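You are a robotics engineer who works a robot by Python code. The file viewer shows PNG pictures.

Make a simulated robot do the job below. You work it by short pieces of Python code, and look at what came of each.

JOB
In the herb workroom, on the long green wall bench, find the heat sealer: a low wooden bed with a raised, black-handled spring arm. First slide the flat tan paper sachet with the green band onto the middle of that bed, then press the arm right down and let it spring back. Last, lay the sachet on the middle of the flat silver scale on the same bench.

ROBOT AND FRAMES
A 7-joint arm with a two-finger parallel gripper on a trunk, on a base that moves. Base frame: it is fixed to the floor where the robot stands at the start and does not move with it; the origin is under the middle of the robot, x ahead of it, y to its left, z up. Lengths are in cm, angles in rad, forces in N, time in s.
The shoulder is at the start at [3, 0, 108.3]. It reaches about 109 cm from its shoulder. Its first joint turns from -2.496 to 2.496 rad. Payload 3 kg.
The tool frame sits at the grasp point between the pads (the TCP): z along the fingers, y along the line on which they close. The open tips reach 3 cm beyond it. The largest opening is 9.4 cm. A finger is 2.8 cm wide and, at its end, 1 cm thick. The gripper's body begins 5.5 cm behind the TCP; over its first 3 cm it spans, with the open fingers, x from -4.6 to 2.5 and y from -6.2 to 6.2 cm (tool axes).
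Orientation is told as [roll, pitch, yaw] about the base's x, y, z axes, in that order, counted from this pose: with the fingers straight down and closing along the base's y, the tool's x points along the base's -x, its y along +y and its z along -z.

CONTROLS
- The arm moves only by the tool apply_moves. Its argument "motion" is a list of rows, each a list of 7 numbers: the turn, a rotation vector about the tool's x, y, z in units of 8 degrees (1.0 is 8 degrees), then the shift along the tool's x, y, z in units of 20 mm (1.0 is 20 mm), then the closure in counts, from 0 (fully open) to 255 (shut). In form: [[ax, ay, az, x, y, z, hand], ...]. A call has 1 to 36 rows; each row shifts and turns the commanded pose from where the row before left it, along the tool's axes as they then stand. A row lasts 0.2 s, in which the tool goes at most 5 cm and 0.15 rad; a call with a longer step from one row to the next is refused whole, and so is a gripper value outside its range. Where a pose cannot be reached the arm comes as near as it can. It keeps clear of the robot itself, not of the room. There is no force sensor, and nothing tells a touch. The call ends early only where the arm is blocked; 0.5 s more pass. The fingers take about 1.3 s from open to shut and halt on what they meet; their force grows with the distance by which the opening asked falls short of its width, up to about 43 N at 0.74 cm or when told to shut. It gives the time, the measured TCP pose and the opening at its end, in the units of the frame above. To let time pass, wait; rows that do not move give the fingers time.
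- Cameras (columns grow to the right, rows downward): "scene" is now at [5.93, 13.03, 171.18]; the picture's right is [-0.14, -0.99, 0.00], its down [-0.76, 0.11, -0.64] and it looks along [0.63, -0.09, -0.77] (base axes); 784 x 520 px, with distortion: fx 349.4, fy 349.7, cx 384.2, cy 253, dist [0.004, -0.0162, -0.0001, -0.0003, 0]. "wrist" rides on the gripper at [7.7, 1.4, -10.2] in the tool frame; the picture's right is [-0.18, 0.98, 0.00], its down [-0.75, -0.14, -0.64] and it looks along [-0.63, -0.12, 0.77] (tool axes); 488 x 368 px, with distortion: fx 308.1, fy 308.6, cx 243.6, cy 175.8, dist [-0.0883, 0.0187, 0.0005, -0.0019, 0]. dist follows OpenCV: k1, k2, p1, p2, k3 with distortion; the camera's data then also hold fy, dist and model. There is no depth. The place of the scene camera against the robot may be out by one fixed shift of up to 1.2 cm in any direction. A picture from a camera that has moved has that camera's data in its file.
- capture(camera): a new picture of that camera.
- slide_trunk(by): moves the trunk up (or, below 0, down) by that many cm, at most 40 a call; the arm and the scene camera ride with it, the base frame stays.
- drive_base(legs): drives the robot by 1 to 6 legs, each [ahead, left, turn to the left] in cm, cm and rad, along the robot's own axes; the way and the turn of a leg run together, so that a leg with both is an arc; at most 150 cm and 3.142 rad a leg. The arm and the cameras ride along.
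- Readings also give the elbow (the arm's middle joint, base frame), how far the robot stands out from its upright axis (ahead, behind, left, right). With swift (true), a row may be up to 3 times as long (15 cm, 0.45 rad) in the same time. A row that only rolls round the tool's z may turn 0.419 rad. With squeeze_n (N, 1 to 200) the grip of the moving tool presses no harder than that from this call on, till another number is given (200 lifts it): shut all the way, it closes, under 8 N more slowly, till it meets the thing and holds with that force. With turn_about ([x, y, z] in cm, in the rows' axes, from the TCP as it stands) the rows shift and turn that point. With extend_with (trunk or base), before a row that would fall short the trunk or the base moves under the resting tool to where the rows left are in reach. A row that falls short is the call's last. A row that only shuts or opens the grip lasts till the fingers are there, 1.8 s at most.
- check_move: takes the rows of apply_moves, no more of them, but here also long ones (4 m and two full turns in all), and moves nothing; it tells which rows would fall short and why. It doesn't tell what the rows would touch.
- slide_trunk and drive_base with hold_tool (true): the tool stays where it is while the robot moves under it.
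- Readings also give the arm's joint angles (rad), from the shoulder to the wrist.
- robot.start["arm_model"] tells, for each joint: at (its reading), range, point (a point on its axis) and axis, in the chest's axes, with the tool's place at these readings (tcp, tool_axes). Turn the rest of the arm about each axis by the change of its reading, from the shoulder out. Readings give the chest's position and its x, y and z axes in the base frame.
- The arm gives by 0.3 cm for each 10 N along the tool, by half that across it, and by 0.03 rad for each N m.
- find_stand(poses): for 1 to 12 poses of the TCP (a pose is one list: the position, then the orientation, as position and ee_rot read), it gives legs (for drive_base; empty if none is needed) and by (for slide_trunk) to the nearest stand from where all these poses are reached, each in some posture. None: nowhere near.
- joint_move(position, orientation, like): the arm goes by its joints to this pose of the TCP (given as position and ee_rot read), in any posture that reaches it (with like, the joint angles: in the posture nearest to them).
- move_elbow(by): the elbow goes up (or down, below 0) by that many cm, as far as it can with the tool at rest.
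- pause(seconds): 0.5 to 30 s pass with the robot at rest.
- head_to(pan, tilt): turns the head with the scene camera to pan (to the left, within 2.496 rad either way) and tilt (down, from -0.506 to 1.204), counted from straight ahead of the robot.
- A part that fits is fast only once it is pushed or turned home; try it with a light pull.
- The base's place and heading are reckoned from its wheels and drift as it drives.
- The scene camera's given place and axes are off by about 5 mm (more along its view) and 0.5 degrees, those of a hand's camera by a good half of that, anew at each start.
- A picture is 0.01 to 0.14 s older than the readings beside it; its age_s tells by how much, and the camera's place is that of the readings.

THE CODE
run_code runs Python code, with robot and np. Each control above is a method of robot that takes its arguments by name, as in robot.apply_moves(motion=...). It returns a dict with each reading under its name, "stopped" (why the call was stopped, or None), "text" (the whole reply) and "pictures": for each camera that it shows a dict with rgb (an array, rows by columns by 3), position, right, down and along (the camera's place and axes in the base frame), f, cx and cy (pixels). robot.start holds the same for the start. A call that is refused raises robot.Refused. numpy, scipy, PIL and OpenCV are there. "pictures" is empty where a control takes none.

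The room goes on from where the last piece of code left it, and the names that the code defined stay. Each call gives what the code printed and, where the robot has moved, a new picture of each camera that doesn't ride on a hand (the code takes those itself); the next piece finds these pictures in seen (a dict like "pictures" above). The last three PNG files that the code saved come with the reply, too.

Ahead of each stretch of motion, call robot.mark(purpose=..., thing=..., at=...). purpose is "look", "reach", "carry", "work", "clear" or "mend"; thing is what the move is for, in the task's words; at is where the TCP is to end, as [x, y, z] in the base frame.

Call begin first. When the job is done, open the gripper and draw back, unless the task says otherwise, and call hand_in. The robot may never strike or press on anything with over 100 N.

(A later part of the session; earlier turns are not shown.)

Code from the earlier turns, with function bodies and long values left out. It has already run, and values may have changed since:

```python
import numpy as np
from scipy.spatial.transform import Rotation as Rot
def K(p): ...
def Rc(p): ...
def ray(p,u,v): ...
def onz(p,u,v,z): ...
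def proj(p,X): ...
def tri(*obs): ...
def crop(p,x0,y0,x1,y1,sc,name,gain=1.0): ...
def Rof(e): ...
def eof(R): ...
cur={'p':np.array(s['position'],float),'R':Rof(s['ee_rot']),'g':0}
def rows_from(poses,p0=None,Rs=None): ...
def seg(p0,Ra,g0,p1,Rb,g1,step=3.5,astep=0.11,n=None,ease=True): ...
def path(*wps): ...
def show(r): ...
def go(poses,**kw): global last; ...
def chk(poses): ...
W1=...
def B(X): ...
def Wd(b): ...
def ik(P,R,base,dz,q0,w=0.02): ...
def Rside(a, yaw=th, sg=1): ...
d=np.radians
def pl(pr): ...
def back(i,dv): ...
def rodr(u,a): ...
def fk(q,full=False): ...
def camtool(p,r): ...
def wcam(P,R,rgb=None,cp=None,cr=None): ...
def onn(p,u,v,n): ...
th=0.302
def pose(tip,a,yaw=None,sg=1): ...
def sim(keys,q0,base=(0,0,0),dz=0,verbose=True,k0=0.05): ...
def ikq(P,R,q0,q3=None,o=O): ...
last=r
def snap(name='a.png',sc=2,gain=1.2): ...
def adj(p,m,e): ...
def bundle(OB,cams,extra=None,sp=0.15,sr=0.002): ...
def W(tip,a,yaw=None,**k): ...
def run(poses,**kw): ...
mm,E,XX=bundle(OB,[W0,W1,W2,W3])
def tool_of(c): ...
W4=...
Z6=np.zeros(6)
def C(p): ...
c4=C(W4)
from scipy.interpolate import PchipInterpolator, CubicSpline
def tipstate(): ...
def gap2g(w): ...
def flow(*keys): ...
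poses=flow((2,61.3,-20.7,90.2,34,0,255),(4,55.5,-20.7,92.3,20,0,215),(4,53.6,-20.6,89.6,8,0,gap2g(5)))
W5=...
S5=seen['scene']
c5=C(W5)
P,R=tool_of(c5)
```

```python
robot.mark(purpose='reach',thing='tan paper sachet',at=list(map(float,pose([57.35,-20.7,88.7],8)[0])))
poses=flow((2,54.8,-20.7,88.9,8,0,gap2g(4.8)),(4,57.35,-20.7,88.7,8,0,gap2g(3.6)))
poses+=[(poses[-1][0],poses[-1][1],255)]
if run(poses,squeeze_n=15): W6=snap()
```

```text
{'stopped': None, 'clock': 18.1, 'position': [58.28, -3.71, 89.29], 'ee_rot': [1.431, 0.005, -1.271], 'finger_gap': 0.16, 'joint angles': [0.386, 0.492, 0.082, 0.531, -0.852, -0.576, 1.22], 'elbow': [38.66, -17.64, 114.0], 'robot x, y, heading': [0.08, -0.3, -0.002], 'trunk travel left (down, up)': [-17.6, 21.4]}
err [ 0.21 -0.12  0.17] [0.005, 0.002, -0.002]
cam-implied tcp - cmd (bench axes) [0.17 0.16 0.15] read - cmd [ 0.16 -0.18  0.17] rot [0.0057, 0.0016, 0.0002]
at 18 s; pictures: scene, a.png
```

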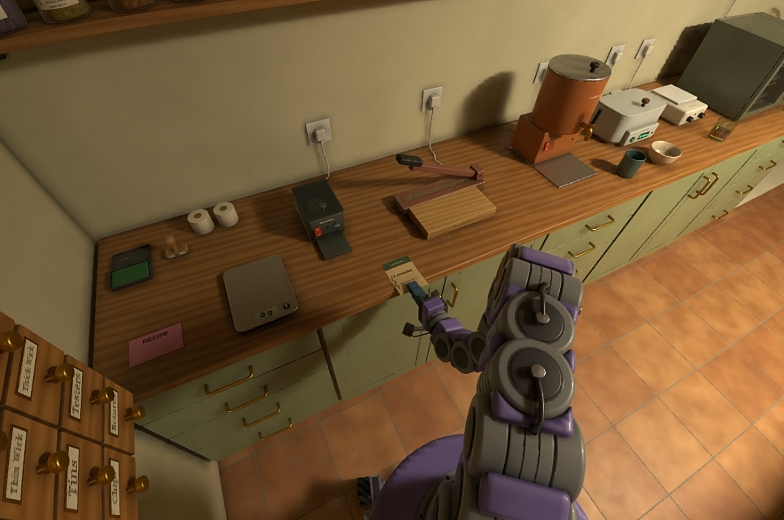

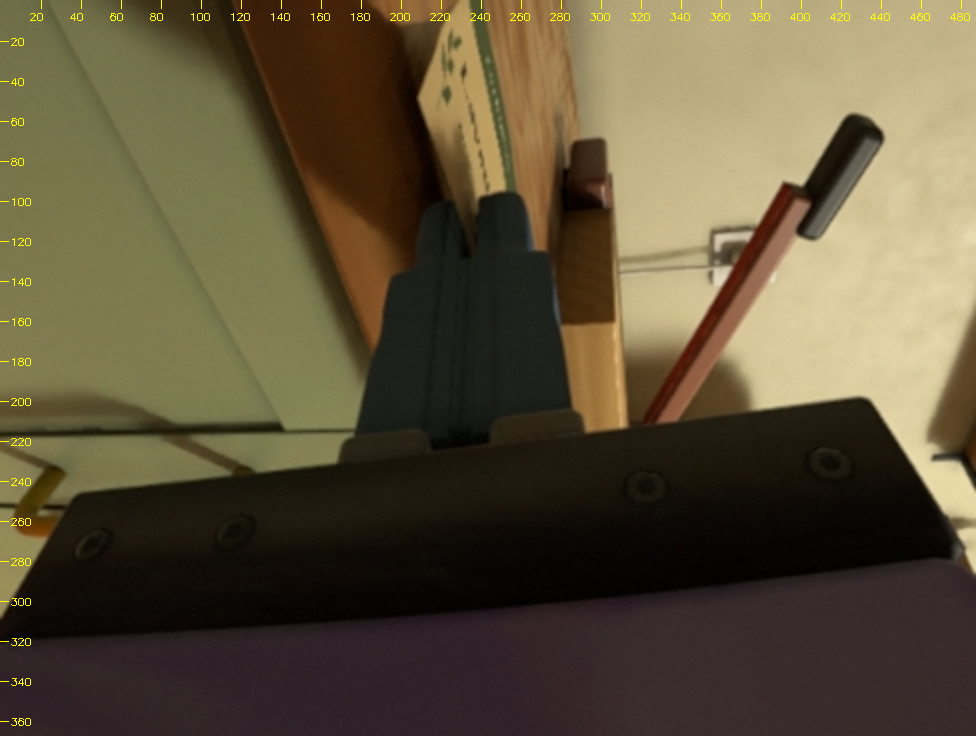

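```python
poses=flow((3,57.3,-20.7,91.5,9,0,255),(5,57.3,-20.7,100,12,0,255))
robot.mark(purpose='carry',thing='tan paper sachet',at=list(map(float,pose([70.5,-47,92],15)[0])))
if run(poses): W7=snap()
rest=[pose([70,-47,92],15),pose([66,-47,94],20),pose([74,-47,93],35),pose([78,-47,93],35),pose([77,-42,112],25),pose([89,-35,112],25),pose([89,-32,97],25),pose([89,-35,112],25),pose([76,-42,110],35),pose([78,-47,93],35),pose([65,-47,92],15),pose([66,-47,104],15),pose([62,-15,106],20),pose([66,18,104],25),pose([70,18,92],30),pose([76,18,92],35)]
for nt in ([8,-26],[10,-20]):
    b=Wd([*nt,0]);print(nt,b)
    _=sim(rest,last['joint angles'],base=(b[0],b[1],0),k0=0.0)
```

```text
{'stopped': None, 'clock': 20.1, 'position': [58.05, -3.62, 100.62], 'ee_rot': [1.363, 0.004, -1.272], 'finger_gap': 0.16, 'joint angles': [0.401, 0.356, 0.11, 0.609, -0.831, -0.511, 1.216], 'elbow': [36.46, -18.3, 127.12], 'robot x, y, heading': [0.07, -0.3, -0.002], 'trunk travel left (down, up)': [-18.4, 20.6]}
err [-0.01 -0.03 -0.  ] [0.004, -0.0, -0.003]
cam-implied tcp - cmd (bench axes) [ 0.17  0.16 -0.01] read - cmd [-0.02 -0.02 -0.  ] rot [0.0039, -0.0016, -0.0]
[8, -26] [ 15.37 -22.44   0.  ]
[ 67.1  -47.    92.78] [ 0.24  0.42  0.16  0.53 -0.78 -0.47  1.3 ] err 0.0 fast 0.03
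[ 63.18 -47.    95.03] [ 0.33  0.37  0.15  0.58 -0.78 -0.45  1.23] err 0.0 fast 0.02
[ 71.54 -47.    94.72] [ 0.03  0.35  0.24  0.49 -0.66 -0.24  1.41] err 0.0 fast 0.05
[ 75.54 -47.    94.72] [-0.05  0.36  0.25  0.44 -0.7  -0.21  1.53] err 0.0 fast 0.05
[ 74.28 -42.   113.27] [-0.02  0.21  0.22  0.53 -0.5  -0.23  1.39] err 0.0 fast 0.03
[ 86.28 -35.   113.27] [-0.32  0.28  0.2   0.41 -0.32 -0.15  1.5 ] err 0.0 fast 0.03
[ 86.28 -32.    98.27] [-0.38  0.39  0.19  0.39 -0.28 -0.25  1.52] err 0.0 fast 0.01
[ 86.28 -35.   113.27] [-0.32  0.28  0.2   0.41 -0.32 -0.15  1.5 ] err 0.0 fast 0.01
[ 73.54 -42.   111.72] [-0.06  0.21  0.22  0.51 -0.44 -0.14  1.39] err 0.0 fast 0.03
[ 75.54 -47.    94.72] [-0.09  0.36  0.3   0.44 -0.74 -0.2   1.51] err 0.0 fast 0.03
[ 62.1  -47.    92.78] [ 0.34  0.42  0.22  0.57 -0.95 -0.48  1.13] err 0.0 fast 0.07
[ 63.1  -47.   104.78] [ 0.37  0.3   0.26  0.62 -0.9  -0.4   1.13] err 0.0 fast 0.01
[ 59.18 -15.   107.03] [-0.76  0.21  0.19  0.65  0.39 -0.51  1.33] err 14.9 fast 0.17
[ 63.28  18.   105.27] [-1.36  0.34  0.05  0.4   1.26 -0.32  1.  ] err 10.4 fast 0.12
[67.4 18.  93.5] [-1.31  0.44  0.07  0.33  1.22 -0.27  1.  ] err 0.0 fast 0.01
[73.54 18.   93.72] [-1.3   0.47  0.13  0.25  1.43 -0.21  0.62] err 0.0 fast 0.10
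[10, -20] [ 15.5  -16.12   0.  ]
[ 67.1  -47.    92.78] [ 0.4   0.42  0.13  0.51 -0.89 -0.45  1.37] err 0.0 fast 0.03
[ 63.18 -47.    95.03] [ 0.49  0.38  0.12  0.56 -0.91 -0.42  1.31] err 0.0 fast 0.02
[ 71.54 -47.    94.72] [ 0.2   0.35  0.18  0.48 -0.82 -0.24  1.56] err 0.0 fast 0.06
[ 75.54 -47.    94.72] [ 0.13  0.37  0.18  0.43 -0.85 -0.22  1.69] err 0.0 fast 0.05
[ 74.28 -42.   113.27] [ 0.13  0.22  0.18  0.53 -0.72 -0.23  1.58] err 0.0 fast 0.02
[ 86.28 -35.   113.27] [-0.16  0.28  0.17  0.42 -0.54 -0.16  1.67] err 0.0 fast 0.03
[ 86.28 -32.    98.27] [-0.2   0.38  0.14  0.41 -0.39 -0.26  1.59] err 0.0 fast 0.02
[ 86.28 -35.   113.27] [-0.16  0.28  0.17  0.42 -0.54 -0.16  1.68] err 0.0 fast 0.02
[ 73.54 -42.   111.72] [ 0.08  0.21  0.22  0.5  -0.77 -0.13  1.61] err 0.0 fast 0.03
[ 75.54 -47.    94.72] [ 0.09  0.37  0.23  0.43 -0.89 -0.21  1.67] err 0.0 fast 0.02
[ 62.1  -47.    92.78] [ 0.49  0.42  0.19  0.54 -1.06 -0.45  1.23] err 0.0 fast 0.08
[ 63.1  -47.   104.78] [ 0.5   0.3   0.22  0.59 -1.04 -0.38  1.27] err 0.0 fast 0.01
[ 59.18 -15.   107.03] [-0.16  0.23  0.35  0.65 -0.37 -0.41  0.89] err 16.8 fast 0.15
[ 63.28  18.   105.27] [-1.28  0.3  -0.01  0.48  1.17 -0.32  1.25] err 15.7 fast 0.23
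[67.4 18.  93.5] [-1.19  0.4  -0.01  0.41  1.08 -0.29  1.28] err 0.0 fast 0.01
[73.54 18.   93.72] [-1.14  0.42  0.05  0.35  1.14 -0.23  1.  ] err 0.0 fast 0.07
at 21 s; pictures: scene, a.png
```

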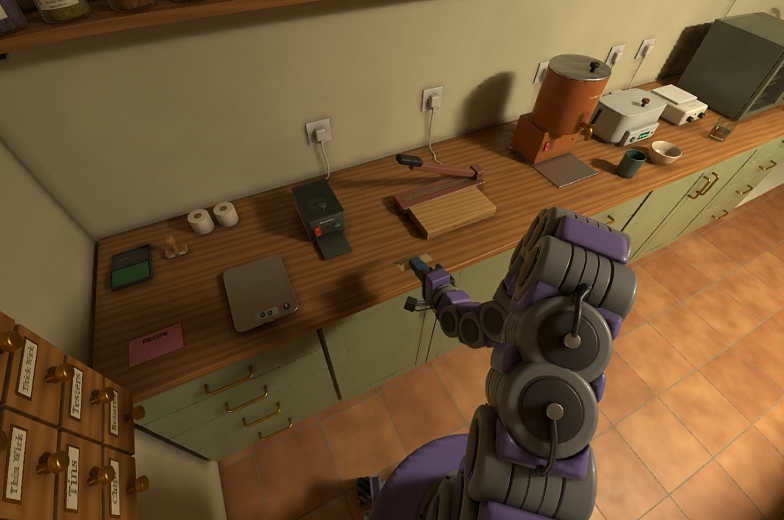

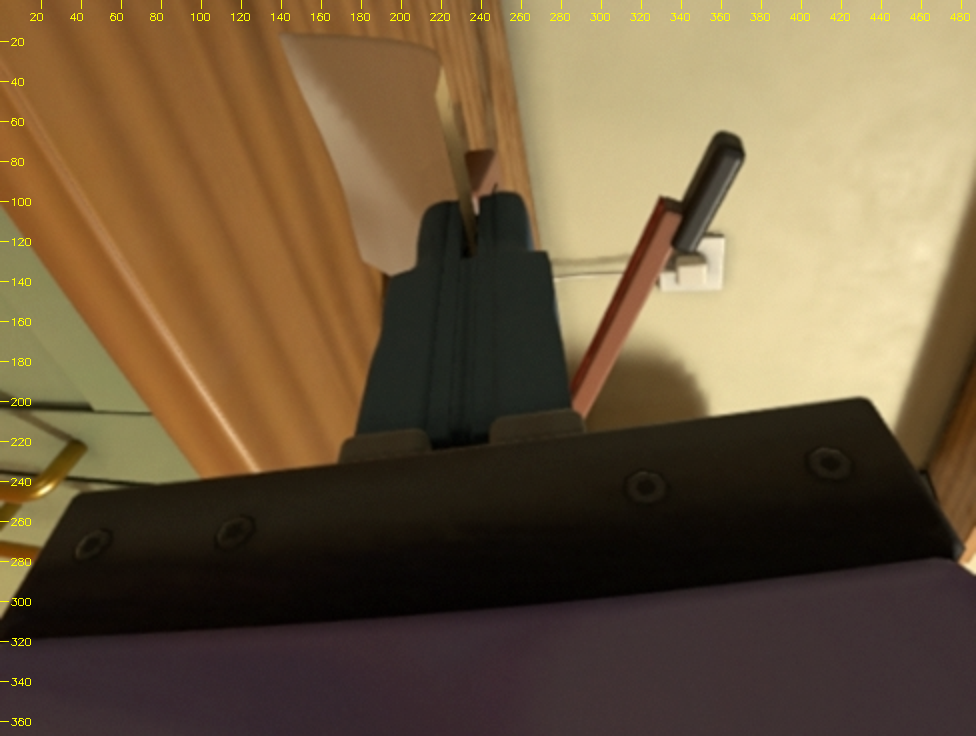

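```python
S7=seen['scene'];c7=C(W7)
crop(W7,120,0,280,160,6,'a.png',1.3)
crop(S7,380,235,460,315,10,'b.png',1.3)
def ont(p,u,v,t):
    o,dd=ray(p,u,v);o=B(o);dd=B(dd);return o+dd*(t-o[1])/dd[1]
P,R=tool_of(c7);print('tip',B(P+3*R[:,2]))
print([ont(c7,u,v,-16.15) for u,v in ((217,47),(220,33),(214,23),(200,19),(170,16.5),(140,16))])
print([ont(c7,u,v,-25.1) for u,v in ((181,129),(195,138))])
```

```text
tip [ 57.47 -20.53 100.  ]
[array([ 55.62, -16.15, 100.37]), array([ 57.44, -16.15,  99.99]), array([ 59.33, -16.15,  99.18]), array([ 60.66, -16.15,  98.04]), array([ 62.69, -16.15,  95.48]), array([ 64.75, -16.15,  92.37])]
[array([ 64.88, -25.1 ,  92.31]), array([ 63.42, -25.1 ,  94.09])]
at 21 s; pictures: a.png, b.png
```

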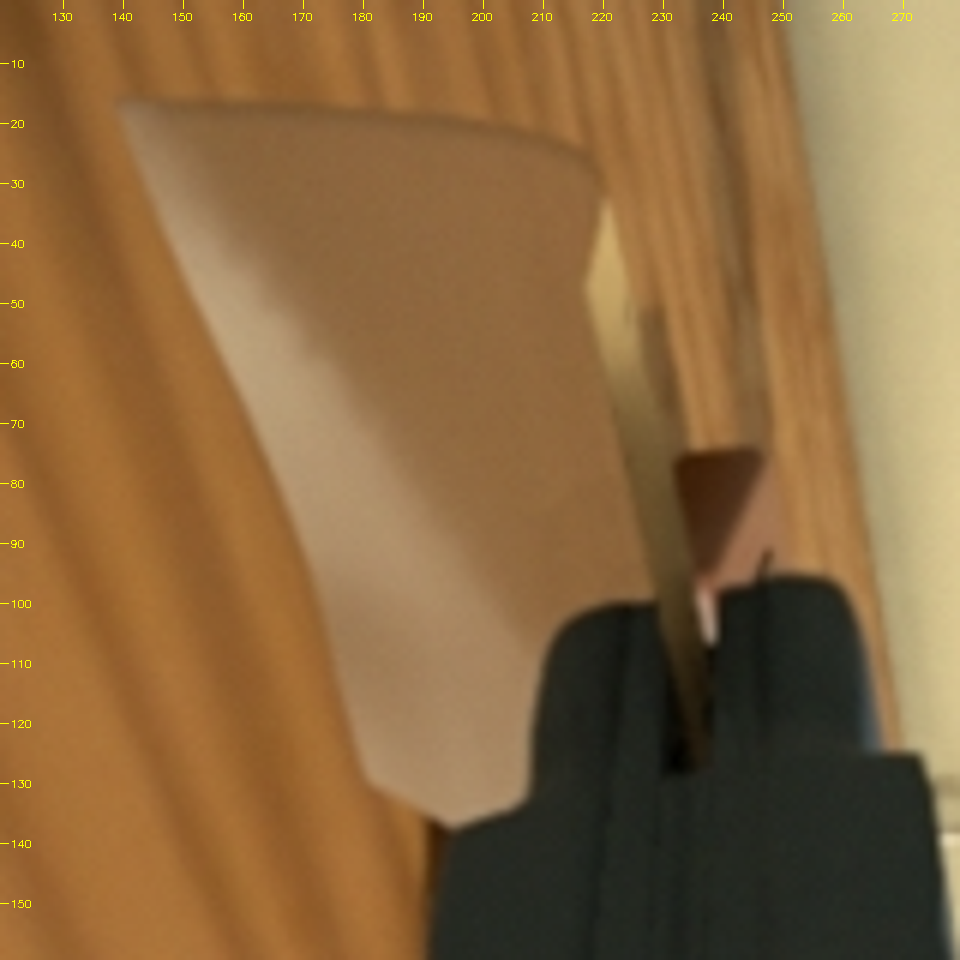

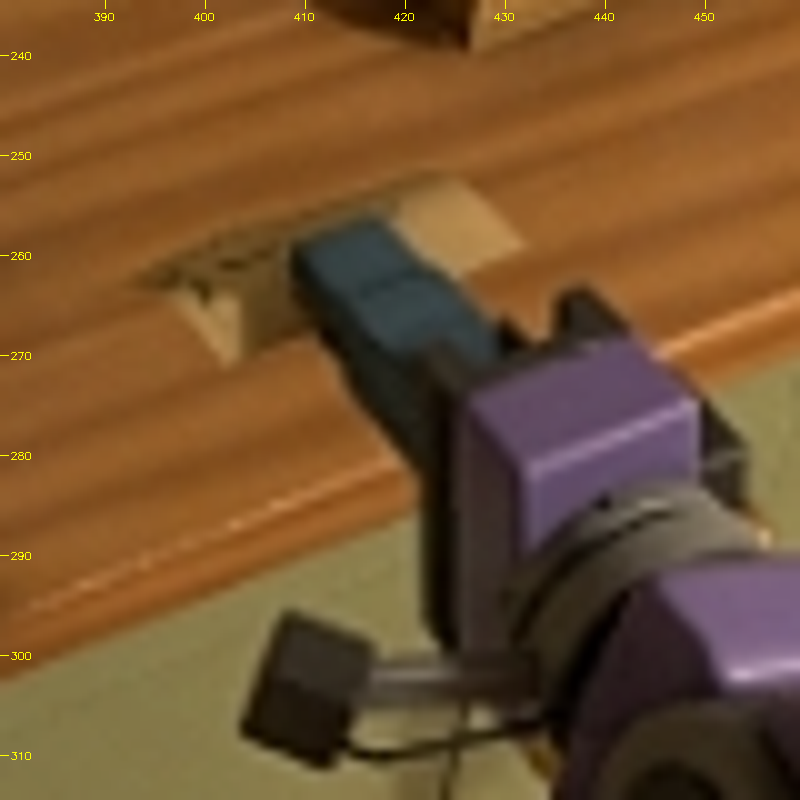

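```python
robot.mark(purpose='carry',thing='tan paper sachet',at=list(map(float,pose([74,-47,93],17)[0])))
poses=flow((4,60,-22,103,14,0,255))
def drive(leg):
    global last
    x0,y0,h0=last['robot x, y, heading']
    r=robot.drive_base(legs=[leg]);last=r;show(r)
    x1,y1,h1=r['robot x, y, heading'];Rz=Rot.from_euler('z',h1-h0).as_matrix()
    cur['p']=Rz@(cur['p']-[x0,y0,0])+[x1,y1,0];cur['R']=Rz@cur['R']
    print('err',np.array(r['position'])-cur['p'],tipstate())
if run(poses):
    b=Wd([6,-22,0]);drive([float(b[0]),float(b[1]),0.0]);W8=snap()
```

```text
{'stopped': None, 'clock': 21.9, 'position': [61.06, -4.24, 103.69], 'ee_rot': [1.329, 0.0, -1.271], 'finger_gap': 0.16, 'joint angles': [0.347, 0.319, 0.159, 0.593, -0.82, -0.445, 1.278], 'elbow': [36.69, -17.78, 131.09], 'robot x, y, heading': [0.08, -0.3, -0.002], 'trunk travel left (down, up)': [-17.6, 21.4]}
err [ 0.01 -0.22 -0.04] [0.001, -0.002, -0.002]
{'stopped': None, 'clock': 24.5, 'position': [72.98, -23.31, 103.7], 'ee_rot': [1.329, 0.0, -1.271], 'finger_gap': 0.16, 'joint angles': [0.347, 0.319, 0.159, 0.593, -0.82, -0.445, 1.279], 'elbow': [48.24, -36.91, 131.07], 'robot x, y, heading': [11.89, -18.98, -0.006], 'trunk travel left (down, up)': [-18.4, 20.6]}
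err [ 0.14 -0.36 -0.03] [ 65.63 -43.59 103.    14.    -0.   255.  ]
cam-implied tcp - cmd (bench axes) [ 0.27 -0.04 -0.05] read - cmd [ 0.02 -0.39 -0.03] rot [-0.002, -0.0017, 0.0052]
at 25 s; pictures: scene, a.png
```

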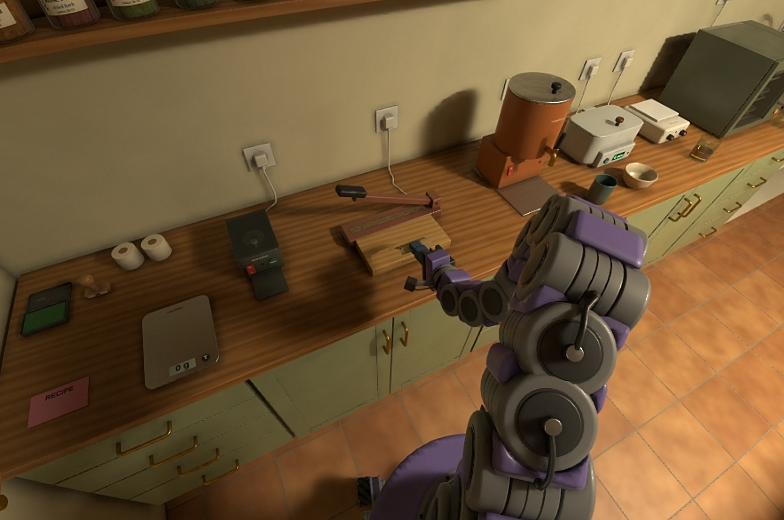

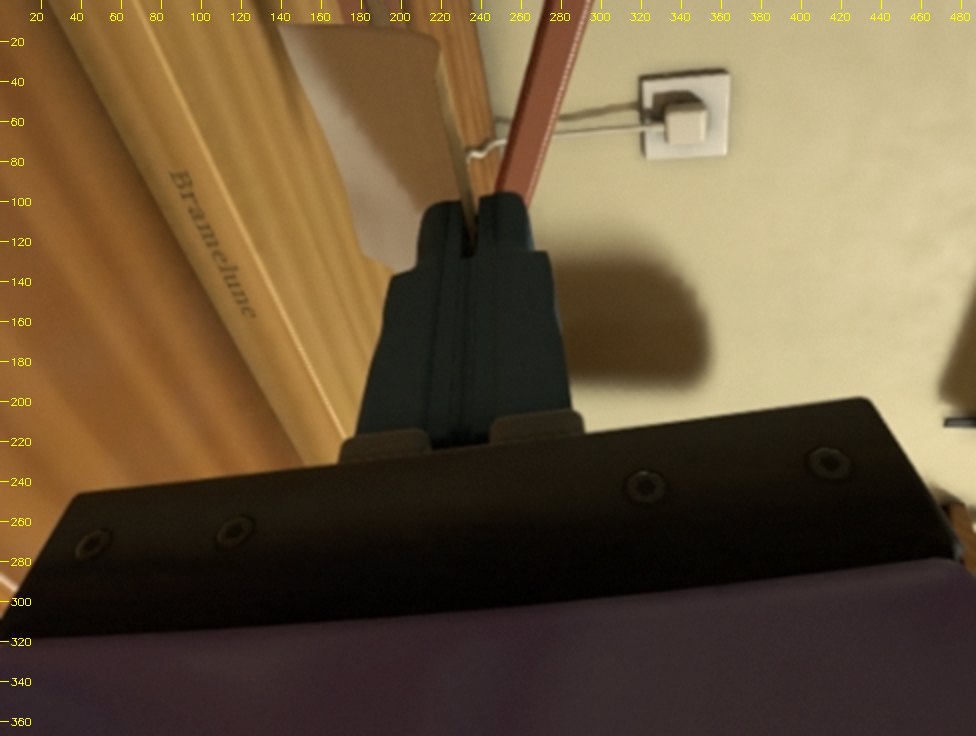

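```python
S8=seen['scene'];c8=C(W8)
crop(W8,10,0,260,240,4,'a.png',1.2)
crop(S8,325,175,465,300,8,'b.png',1.3)
crop(W8,190,0,280,140,7,'c.png',1.6)
print('top edge',[B(onz(c8,u,v,91.5)) for u,v in ((66,10),(117,122),(168,214))])
print('bottom edge',[B(onz(c8,u,v,88.0)) for u,v in ((24,3),(90,130),(154,231))])
print('text',[onn(c8,u,v,71.1) for u,v in ((87,86),(124,159))],[onn(C(W1),u,v,71.1) for u,v in ((167.5,87),(129,94.5))])
print('old scene',[B(onz(S5,u,v,91.55)) for u,v in ((427.3,232.7),(496,207),(408,207.7),(475,184.8))])
```

```text
top edge [array([ 70.65, -37.74,  91.5 ]), array([ 70.41, -45.75,  91.5 ]), array([ 71.02, -56.72,  91.5 ])]
bottom edge [array([ 71.12, -36.82,  88.  ]), array([ 70.85, -46.62,  88.  ]), array([ 71.59, -60.47,  88.  ])]
text [array([ 71.1 , -42.95,  89.73]), array([ 71.1 , -49.86,  89.66])] [array([ 71.1 , -43.1 ,  89.87]), array([ 71.1 , -49.86,  89.77])]
old scene [array([ 71.19, -34.07,  91.55]), array([ 71.46, -60.74,  91.55]), array([ 83.87, -33.94,  91.55]), array([ 84.05, -61.04,  91.55])]
at 25 s; pictures: a.png, b.png, c.png
```

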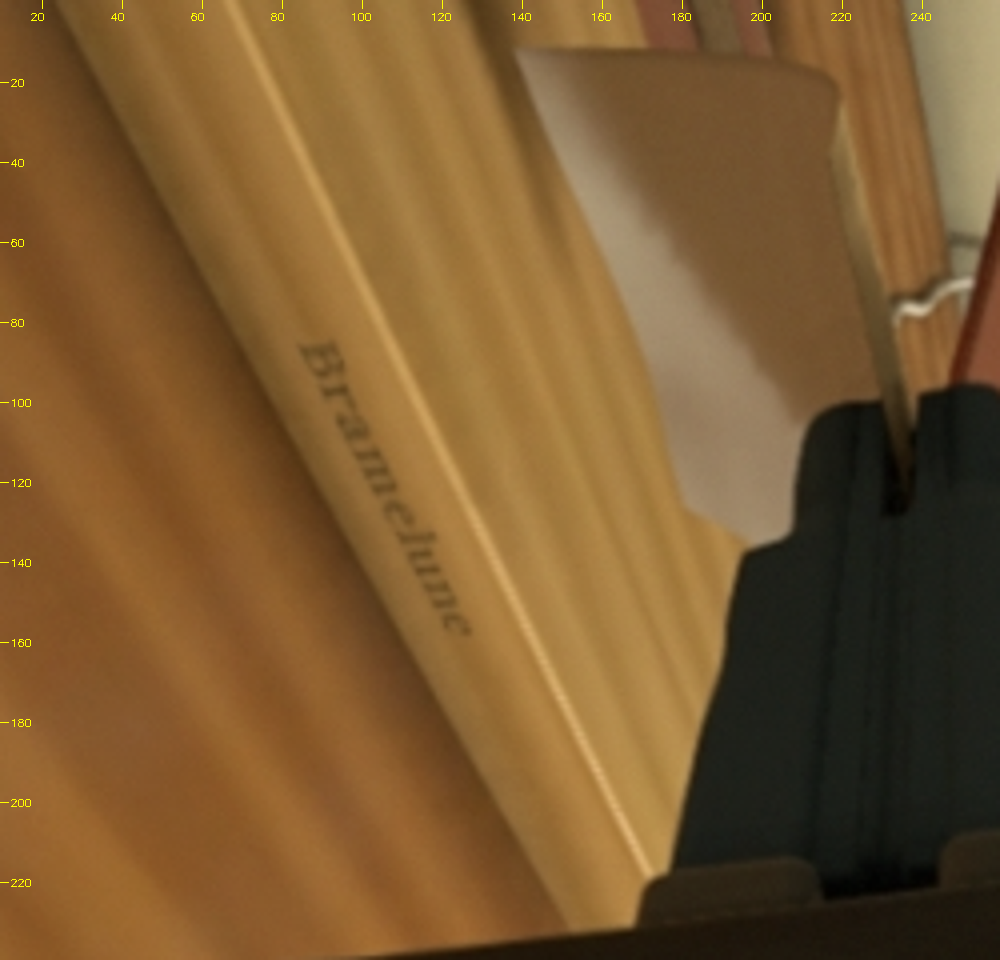

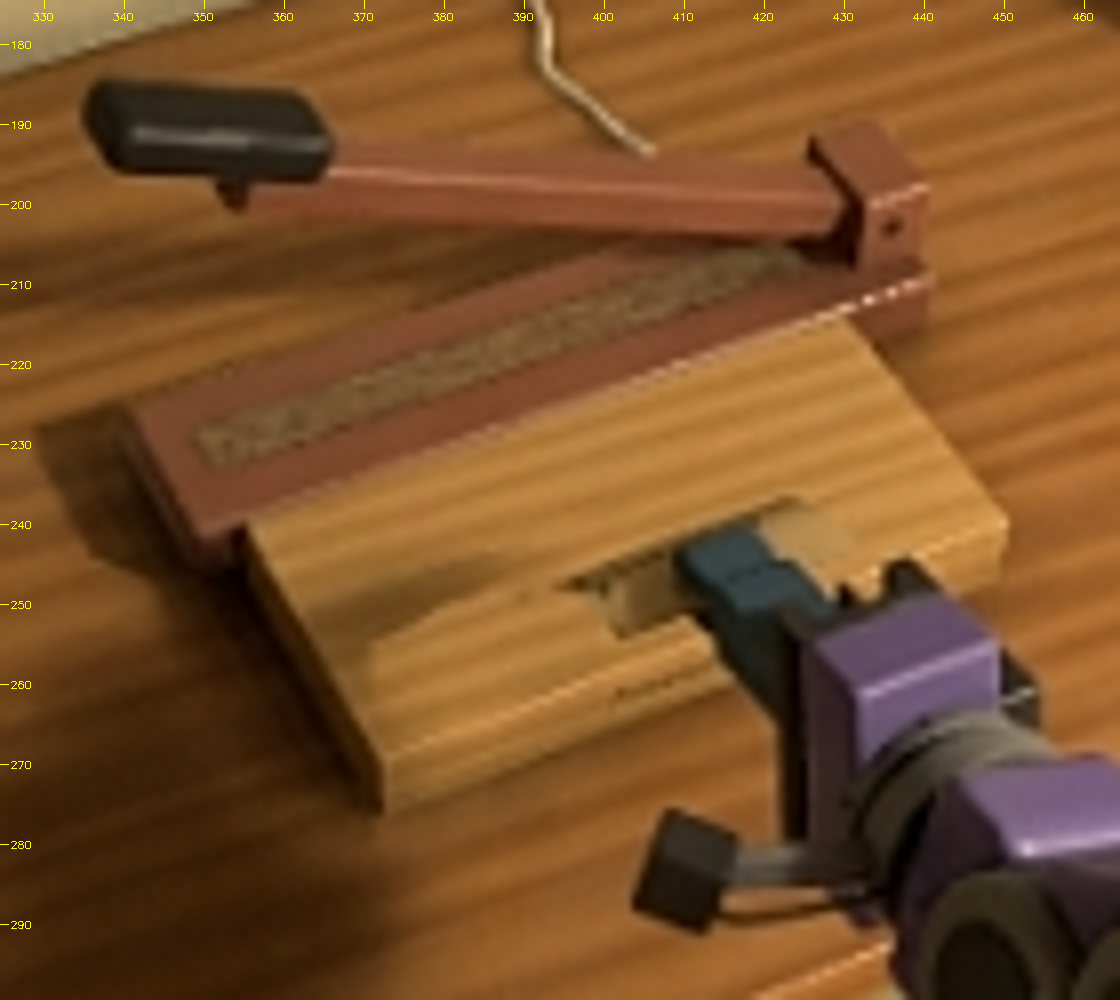

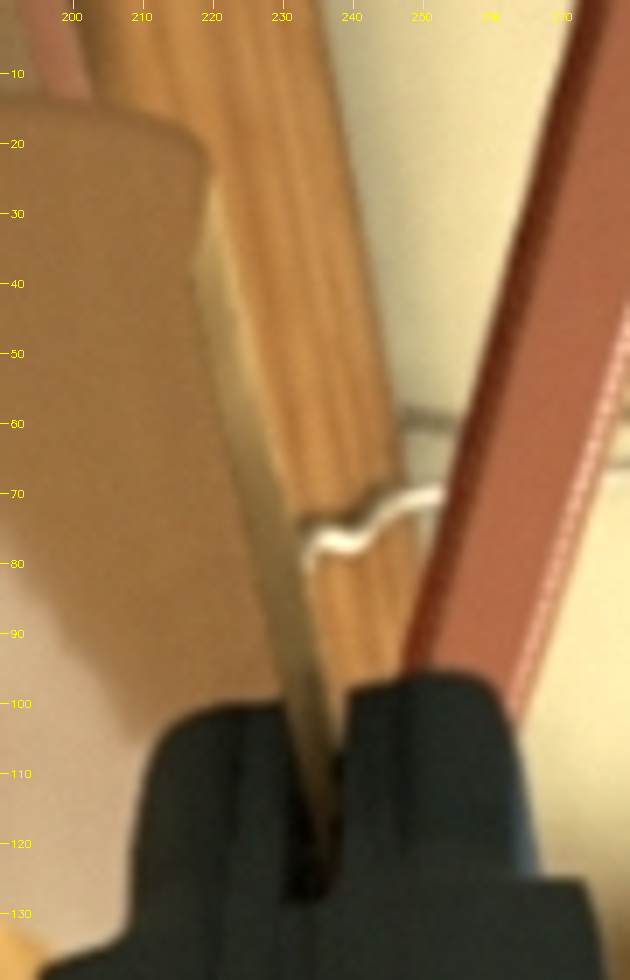

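```python
robot.mark(purpose='carry',thing='tan paper sachet (slide it onto the middle of the sealer bed)',at=list(map(float,pose([72.8,-46.9,93.05],15)[0])))
poses=flow((5,74.2,-46.9,100.3,14,0,255),(3,71.4,-46.9,96,14.5,0,255),(3,70.4,-46.9,93.2,15,0,255),(3,72.8,-46.9,93.05,15,0,255))
go(poses);W9=snap()
```

```text
{'stopped': None, 'clock': 28.2, 'position': [80.77, -24.29, 93.74], 'ee_rot': [1.312, -0.001, -1.269], 'finger_gap': 0.16, 'joint angles': [0.171, 0.431, 0.199, 0.464, -0.829, -0.417, 1.471], 'elbow': [54.44, -34.72, 121.9], 'robot x, y, heading': [11.89, -19.0, -0.006], 'trunk travel left (down, up)': [-17.6, 21.4]}
err [ 0.08 -0.3  -0.09] [-0.0, -0.003, -0.0]
cam-implied tcp - cmd (bench axes) [ 0.08 -0.19 -0.03] read - cmd [-0.01 -0.31 -0.09] rot [-0.0005, -0.0019, 0.0036]
at 28 s; pictures: scene, a.png
```

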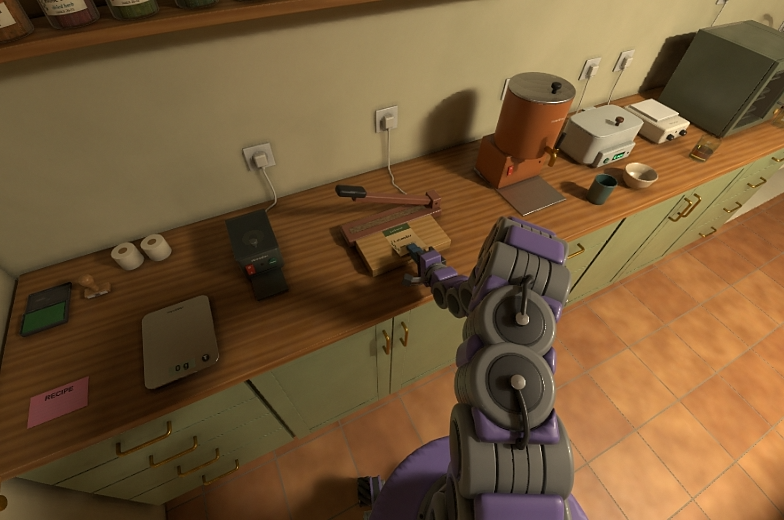

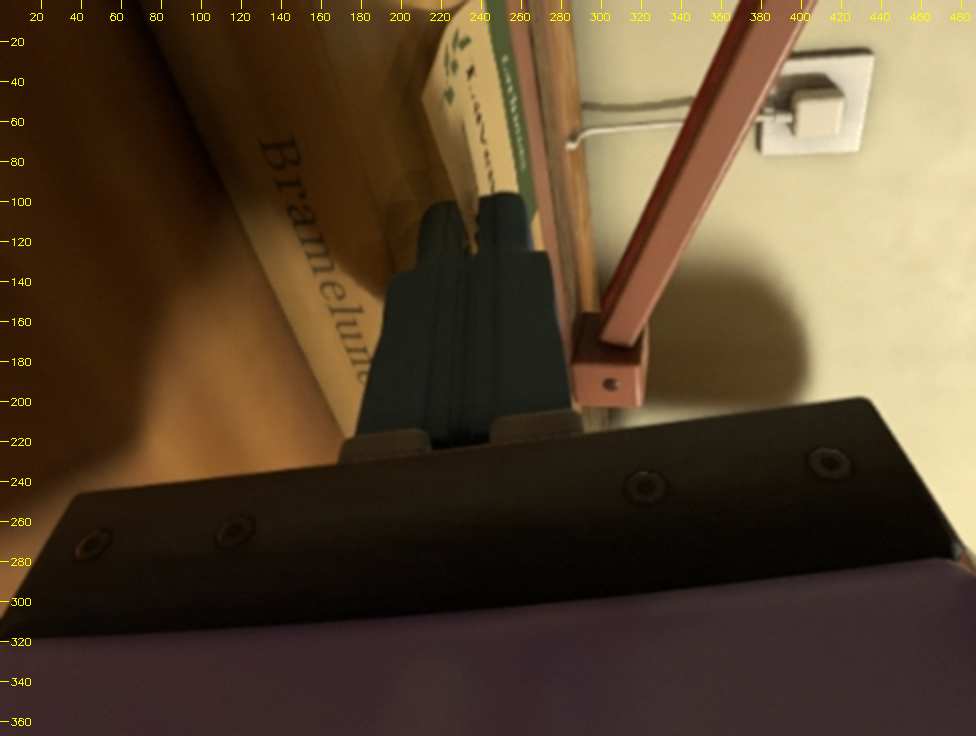

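```python
S9=seen['scene'];c9=C(W9)
crop(S9,330,195,460,295,8,'a.png',1.3)
crop(W9,180,0,340,210,5,'b.png',1.4)
print('NL',ont(c9,209.5,47,-42.5),'hinge',onn(c9,305,191,85.3))
print('scene bed',[B(onz(S8,u,v,91.55)) for u,v in ((372.5,270),(450.7,239.7),(355.2,240.2),(429.5,213.7))])
```

```text
NL [ 70.48 -42.5   93.45] hinge [ 85.3  -63.33  93.93]
scene bed [array([ 70.97, -34.24,  91.55]), array([ 71.25, -60.83,  91.55]), array([ 83.7 , -34.12,  91.55]), array([ 84.01, -60.69,  91.55])]
at 28 s; pictures: a.png, b.png
```

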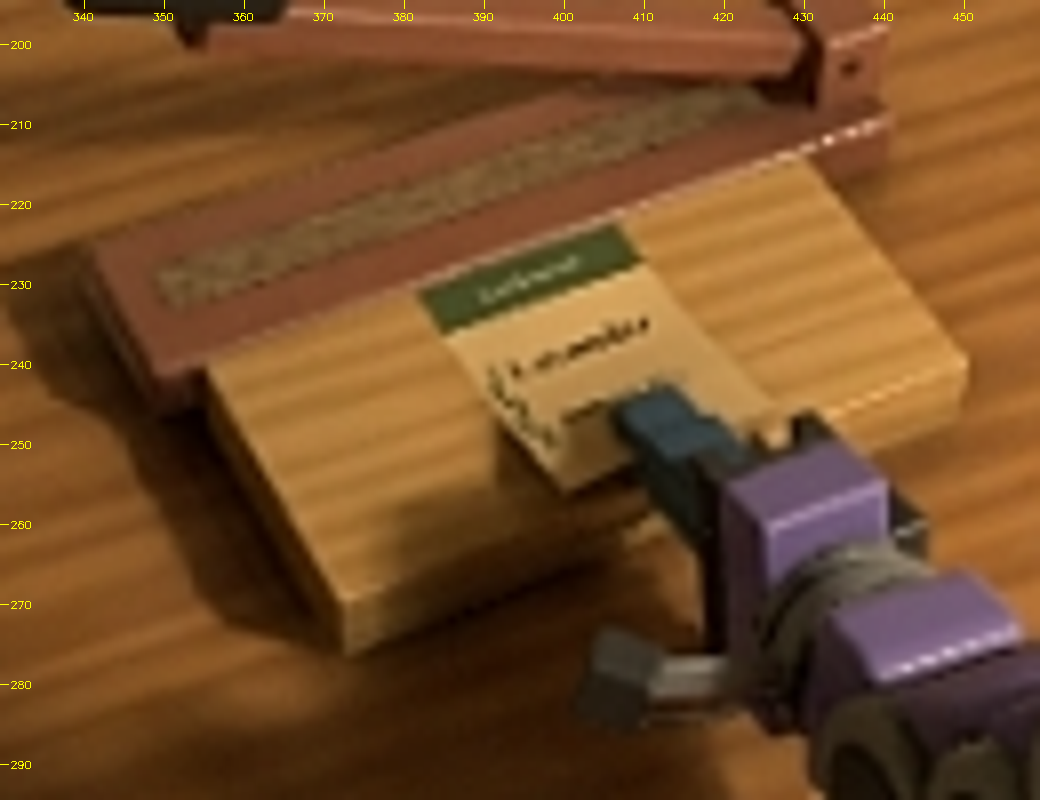

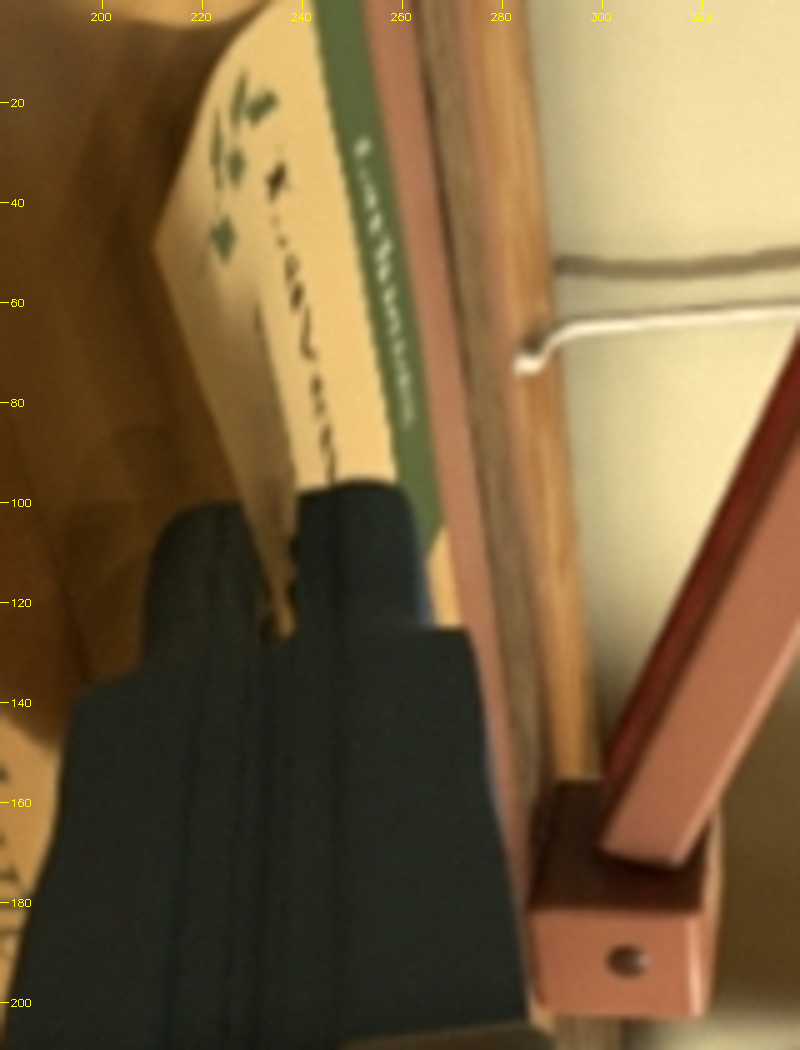

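```python
poses=flow((2,73.8,-46.9,93.05,15,0,255),(1,73.9,-46.9,93.25,18,0,255),(4,74.8,-46.9,93.65,42,0,gap2g(2.4)))
poses2=None
if run(poses):
    robot.mark(purpose='clear',thing='tan paper sachet',at=list(map(float,pose([69.5,-46.9,94],42)[0])))
    poses=flow((2,69.5,-46.9,94,42,0,gap2g(2.4)))
    if run(poses): W10=snap()
```

```text
{'stopped': None, 'clock': 30.2, 'position': [83.29, -23.62, 95.69], 'ee_rot': [0.834, 0.002, -1.266], 'finger_gap': 2.41, 'joint angles': [0.075, 0.36, 0.157, 0.417, -0.901, -0.155, 1.833], 'elbow': [56.53, -29.47, 132.08], 'robot x, y, heading': [11.89, -19.0, -0.006], 'trunk travel left (down, up)': [-18.4, 20.6]}
err [ 0.05 -0.43  0.03] [0.001, 0.004, 0.003]
{'stopped': None, 'clock': 31.2, 'position': [78.38, -25.6, 96.02], 'ee_rot': [0.834, 0.0, -1.266], 'finger_gap': 2.41, 'joint angles': [0.157, 0.333, 0.168, 0.471, -0.812, -0.182, 1.625], 'elbow': [53.52, -32.3, 133.25], 'robot x, y, heading': [11.89, -19.0, -0.006], 'trunk travel left (down, up)': [-17.6, 21.4]}
err [ 0.2  -0.83  0.01] [-0.001, 0.004, 0.003]
cam-implied tcp - cmd (bench axes) [ 0.18 -0.71 -0.08] read - cmd [-0.05 -0.85  0.01] rot [-0.0018, 0.0008, 0.0036]
at 31 s; pictures: scene, a.png
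```

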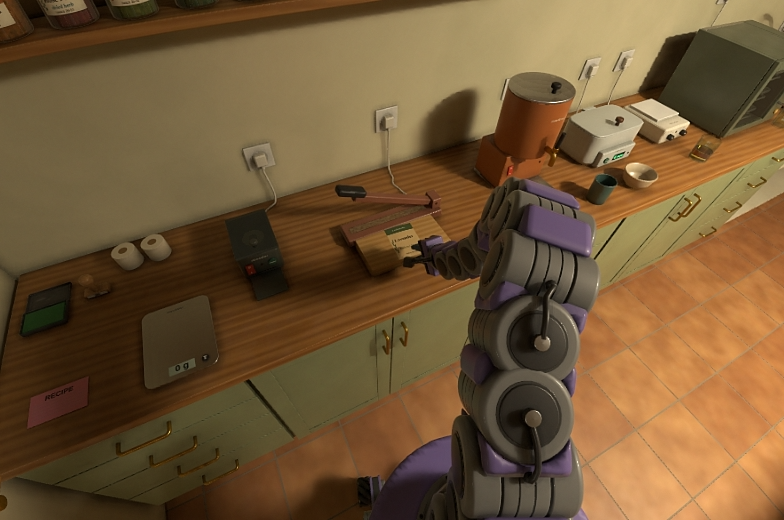

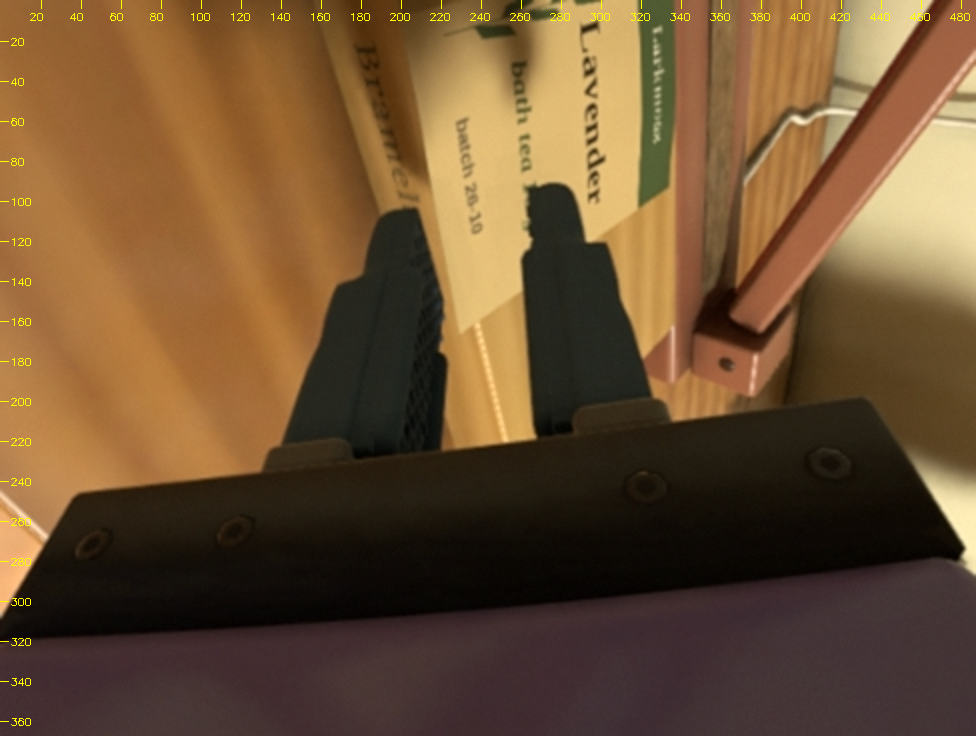

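```python
S10=seen['scene'];c10=C(W10)
crop(S10,330,195,460,295,8,'a.png',1.3)
crop(W10,190,0,410,230,4,'b.png',1.1)
print([B(onz(c10,u,v,91.65)) for u,v in ((229.5,166.5),(334.5,92),(204,25),(337.5,10),(319,103))])
print('front',[B(onz(c10,u,v,91.45)) for u,v in ((238,162),(252,218))],'seam',[B(onz(c10,u,v,91.55)) for u,v in ((336,161),(338.5,60))])
print('hinge',B(tri((c9,305,191),(c10,362.7,181))[0]))
print('text',onn(c10,180,23,71.1),onn(c9,135,70,71.1),onn(c8,87,86,71.1))
```

```text
[array([ 70.03, -51.43,  91.65]), array([ 82.96, -52.41,  91.65]), array([ 70.73, -43.29,  91.65]), array([ 83.56, -45.95,  91.65]), array([ 80.43, -52.22,  91.65])]
front [array([ 70.93, -51.78,  91.45]), array([ 70.97, -57.2 ,  91.45])] seam [array([ 83.47, -60.34,  91.55]), array([ 83.85, -49.94,  91.55])]
hinge [ 84.89 -63.02  93.99]
text [ 71.1  -43.34  89.27] [ 71.1  -43.24  89.67] [ 71.1  -42.95  89.73]
at 31 s; pictures: a.png, b.png
```

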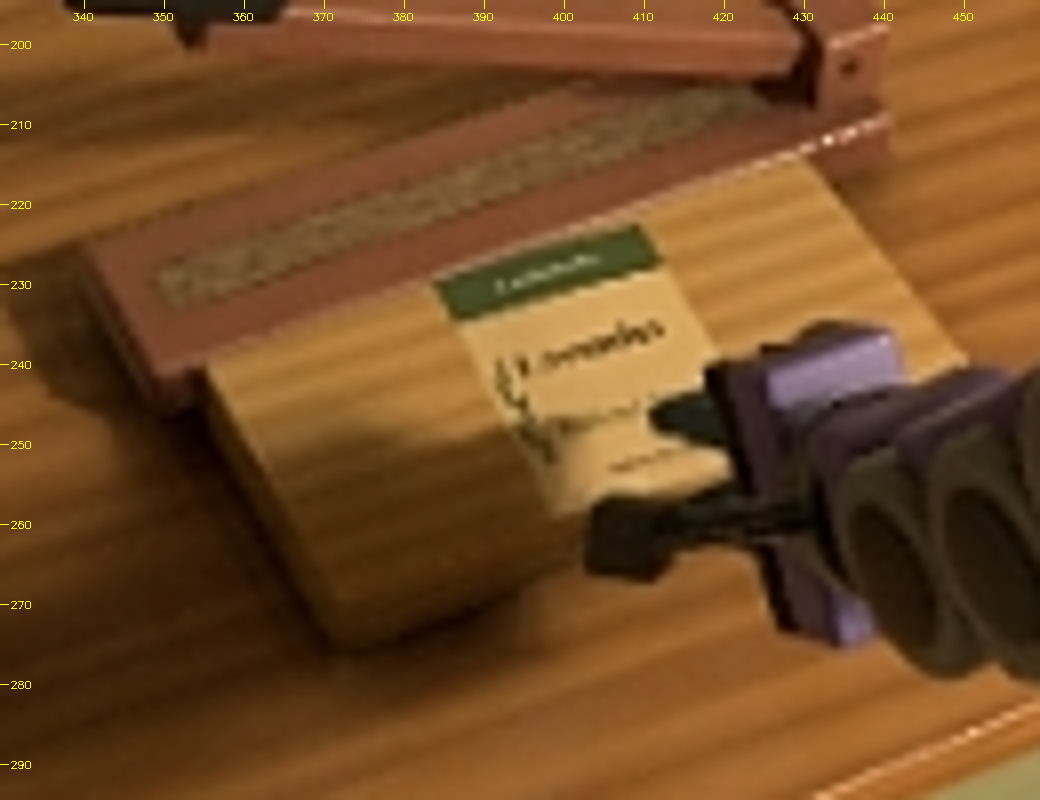

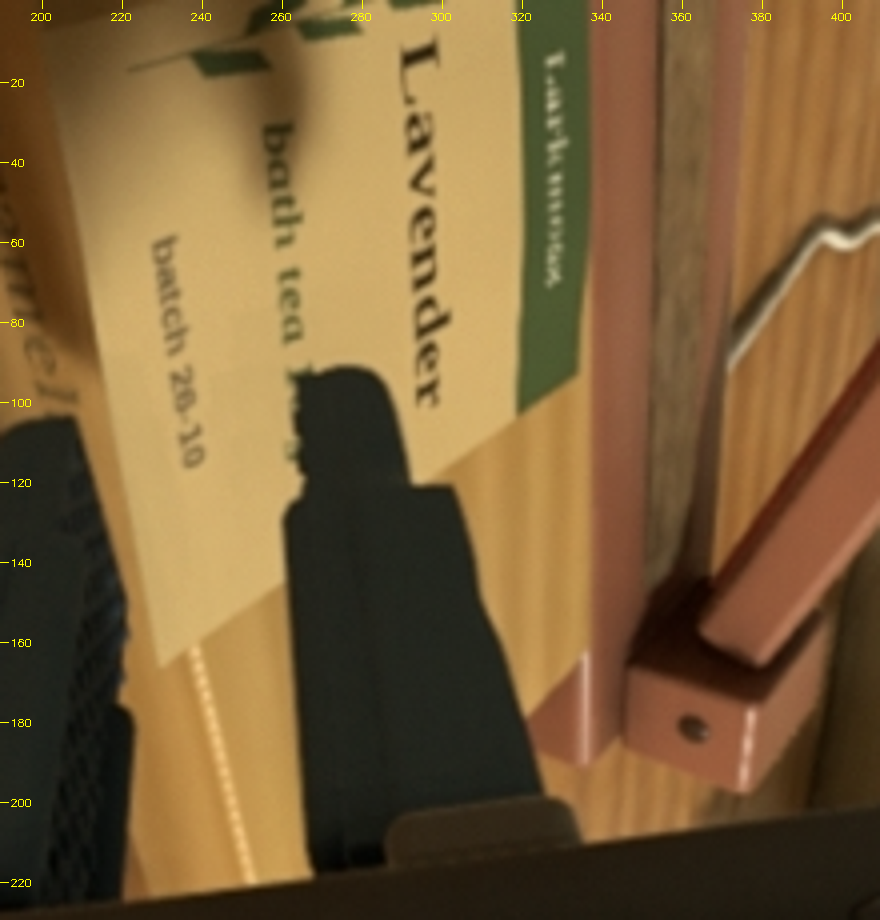

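```python
crop(W7,315,55,385,135,12,'a.png',1.3)
c6=C(W6)
print('arm front face top/bottom W5',[onn(c5,u,v,86.8) for u,v in ((393,91),(385,89.5),(357.5,155),(352,147))])
print('handle front face W5',[onn(c5,u,v,86.3) for u,v in ((425.5,62),(417,59),(398,107.5),(391,104))])
print('handle back lower W5',[onn(c5,u,v,89.5) for u,v in ((409,51),(390,84))])
print('arm front W10',[onn(c10,u,v,86.8) for u,v in ((372,162),(381,165),(470,20),(487,38))])
print('scene',[onn(S8,u,v,86.6) for u,v in ((341,191.5),(363,193))],[onn(S8,u,v,89.4) for u,v in ((338,184.7),(361,186))],onn(S8,436,202.7,85))
```

```text
arm front face top/bottom W5 [array([ 86.8 , -36.22, 105.82]), array([ 86.8 , -35.86, 104.6 ]), array([ 86.8 , -48.2 , 100.99]), array([ 86.8 , -46.35,  99.96])]
handle front face W5 [array([ 86.3 , -31.83, 109.78]), array([ 86.3 , -31.27, 108.53]), array([ 86.3 , -38.89, 106.75]), array([ 86.3 , -38.17, 105.6 ])]
handle back lower W5 [array([ 89.5 , -31.19, 108.3 ]), array([ 89.5 , -36.31, 105.99])]
arm front W10 [array([ 86.8 , -61.83,  94.03]), array([ 86.8 , -61.84,  95.03]), array([ 86.8 , -47.12, 100.01]), array([ 86.8 , -48.21, 101.29])]
scene [array([ 86.6 , -32.36, 109.38]), array([ 86.6 , -38.72, 106.5 ])] [array([ 89.4 , -32.56, 109.58]), array([ 89.4 , -39.31, 106.73])] [ 85.   -63.37  94.54]
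at 31 s; pictures: a.png
```

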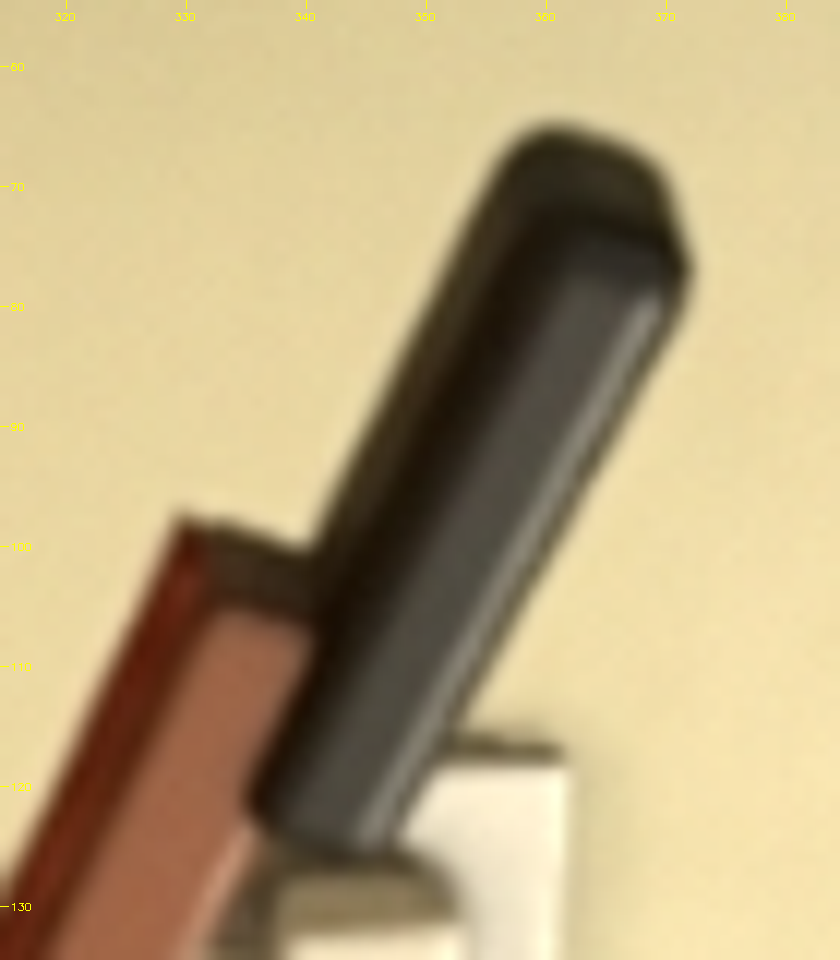

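```python
HT,HZ=-63.1,94.0
def onhandle(ang,s_=30.8,h=2.45):
    a=d(ang);return HT+s_*np.cos(a)-h*np.sin(a)-1.4,HZ+s_*np.sin(a)+h*np.cos(a)+0.8
print(onhandle(22.8),onhandle(0))
robot.mark(purpose='reach',thing="heat sealer's black handle",at=list(map(float,pose([88.4,-37.05,109.0],33)[0])))
poses=flow((4,71.5,-44,102.5,38,0,230),(4,81,-38.3,111,34,0,255),(4,88.3,-37.0,110.6,33,0,255))
_=sim([(p,R) for p,R,g in poses[3::4]]+[pose([88.4,-33.7,96.5],33)],last['joint angles'],base=(11.8,-18.7,0),k0=0)
if run(poses): W11=snap()
```

```text
(np.float64(-37.05602811788184), np.float64(108.9940447841166)) (np.float64(-33.699999999999996), np.float64(97.25))
[ 69.14 -44.   104.35] [ 0.11  0.26  0.17  0.5  -0.74 -0.17  1.63] err 0.0 fast 0.01
[ 78.51 -38.3  112.68] [-0.15  0.25  0.21  0.42 -0.71 -0.09  1.76] err 0.0 fast 0.03
[ 85.78 -37.   112.23] [-0.21  0.31  0.16  0.33 -1.13 -0.07  2.33] err 0.0 fast 0.18
[ 85.88 -33.7   98.13] [-0.57  0.41  0.41  0.29 -0.93 -0.11  1.96] err 0.0 fast 0.12
{'stopped': None, 'clock': 34.1, 'position': [92.77, -10.19, 112.19], 'ee_rot': [0.992, -0.004, -1.271], 'finger_gap': 0.01, 'joint angles': [-0.248, 0.312, 0.197, 0.337, -1.068, -0.066, 2.222], 'elbow': [57.01, -18.86, 139.81], 'robot x, y, heading': [11.9, -19.0, -0.004], 'trunk travel left (down, up)': [-17.6, 21.4]}
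err [-0.14 -0.38 -0.04] [-0.005, 0.002, -0.002]
cam-implied tcp - cmd (bench axes) [-0.02 -0.16 -0.09] read - cmd [-0.24 -0.32 -0.04] rot [-0.0062, 0.0014, 0.0034]
at 34 s; pictures: scene, a.png
```

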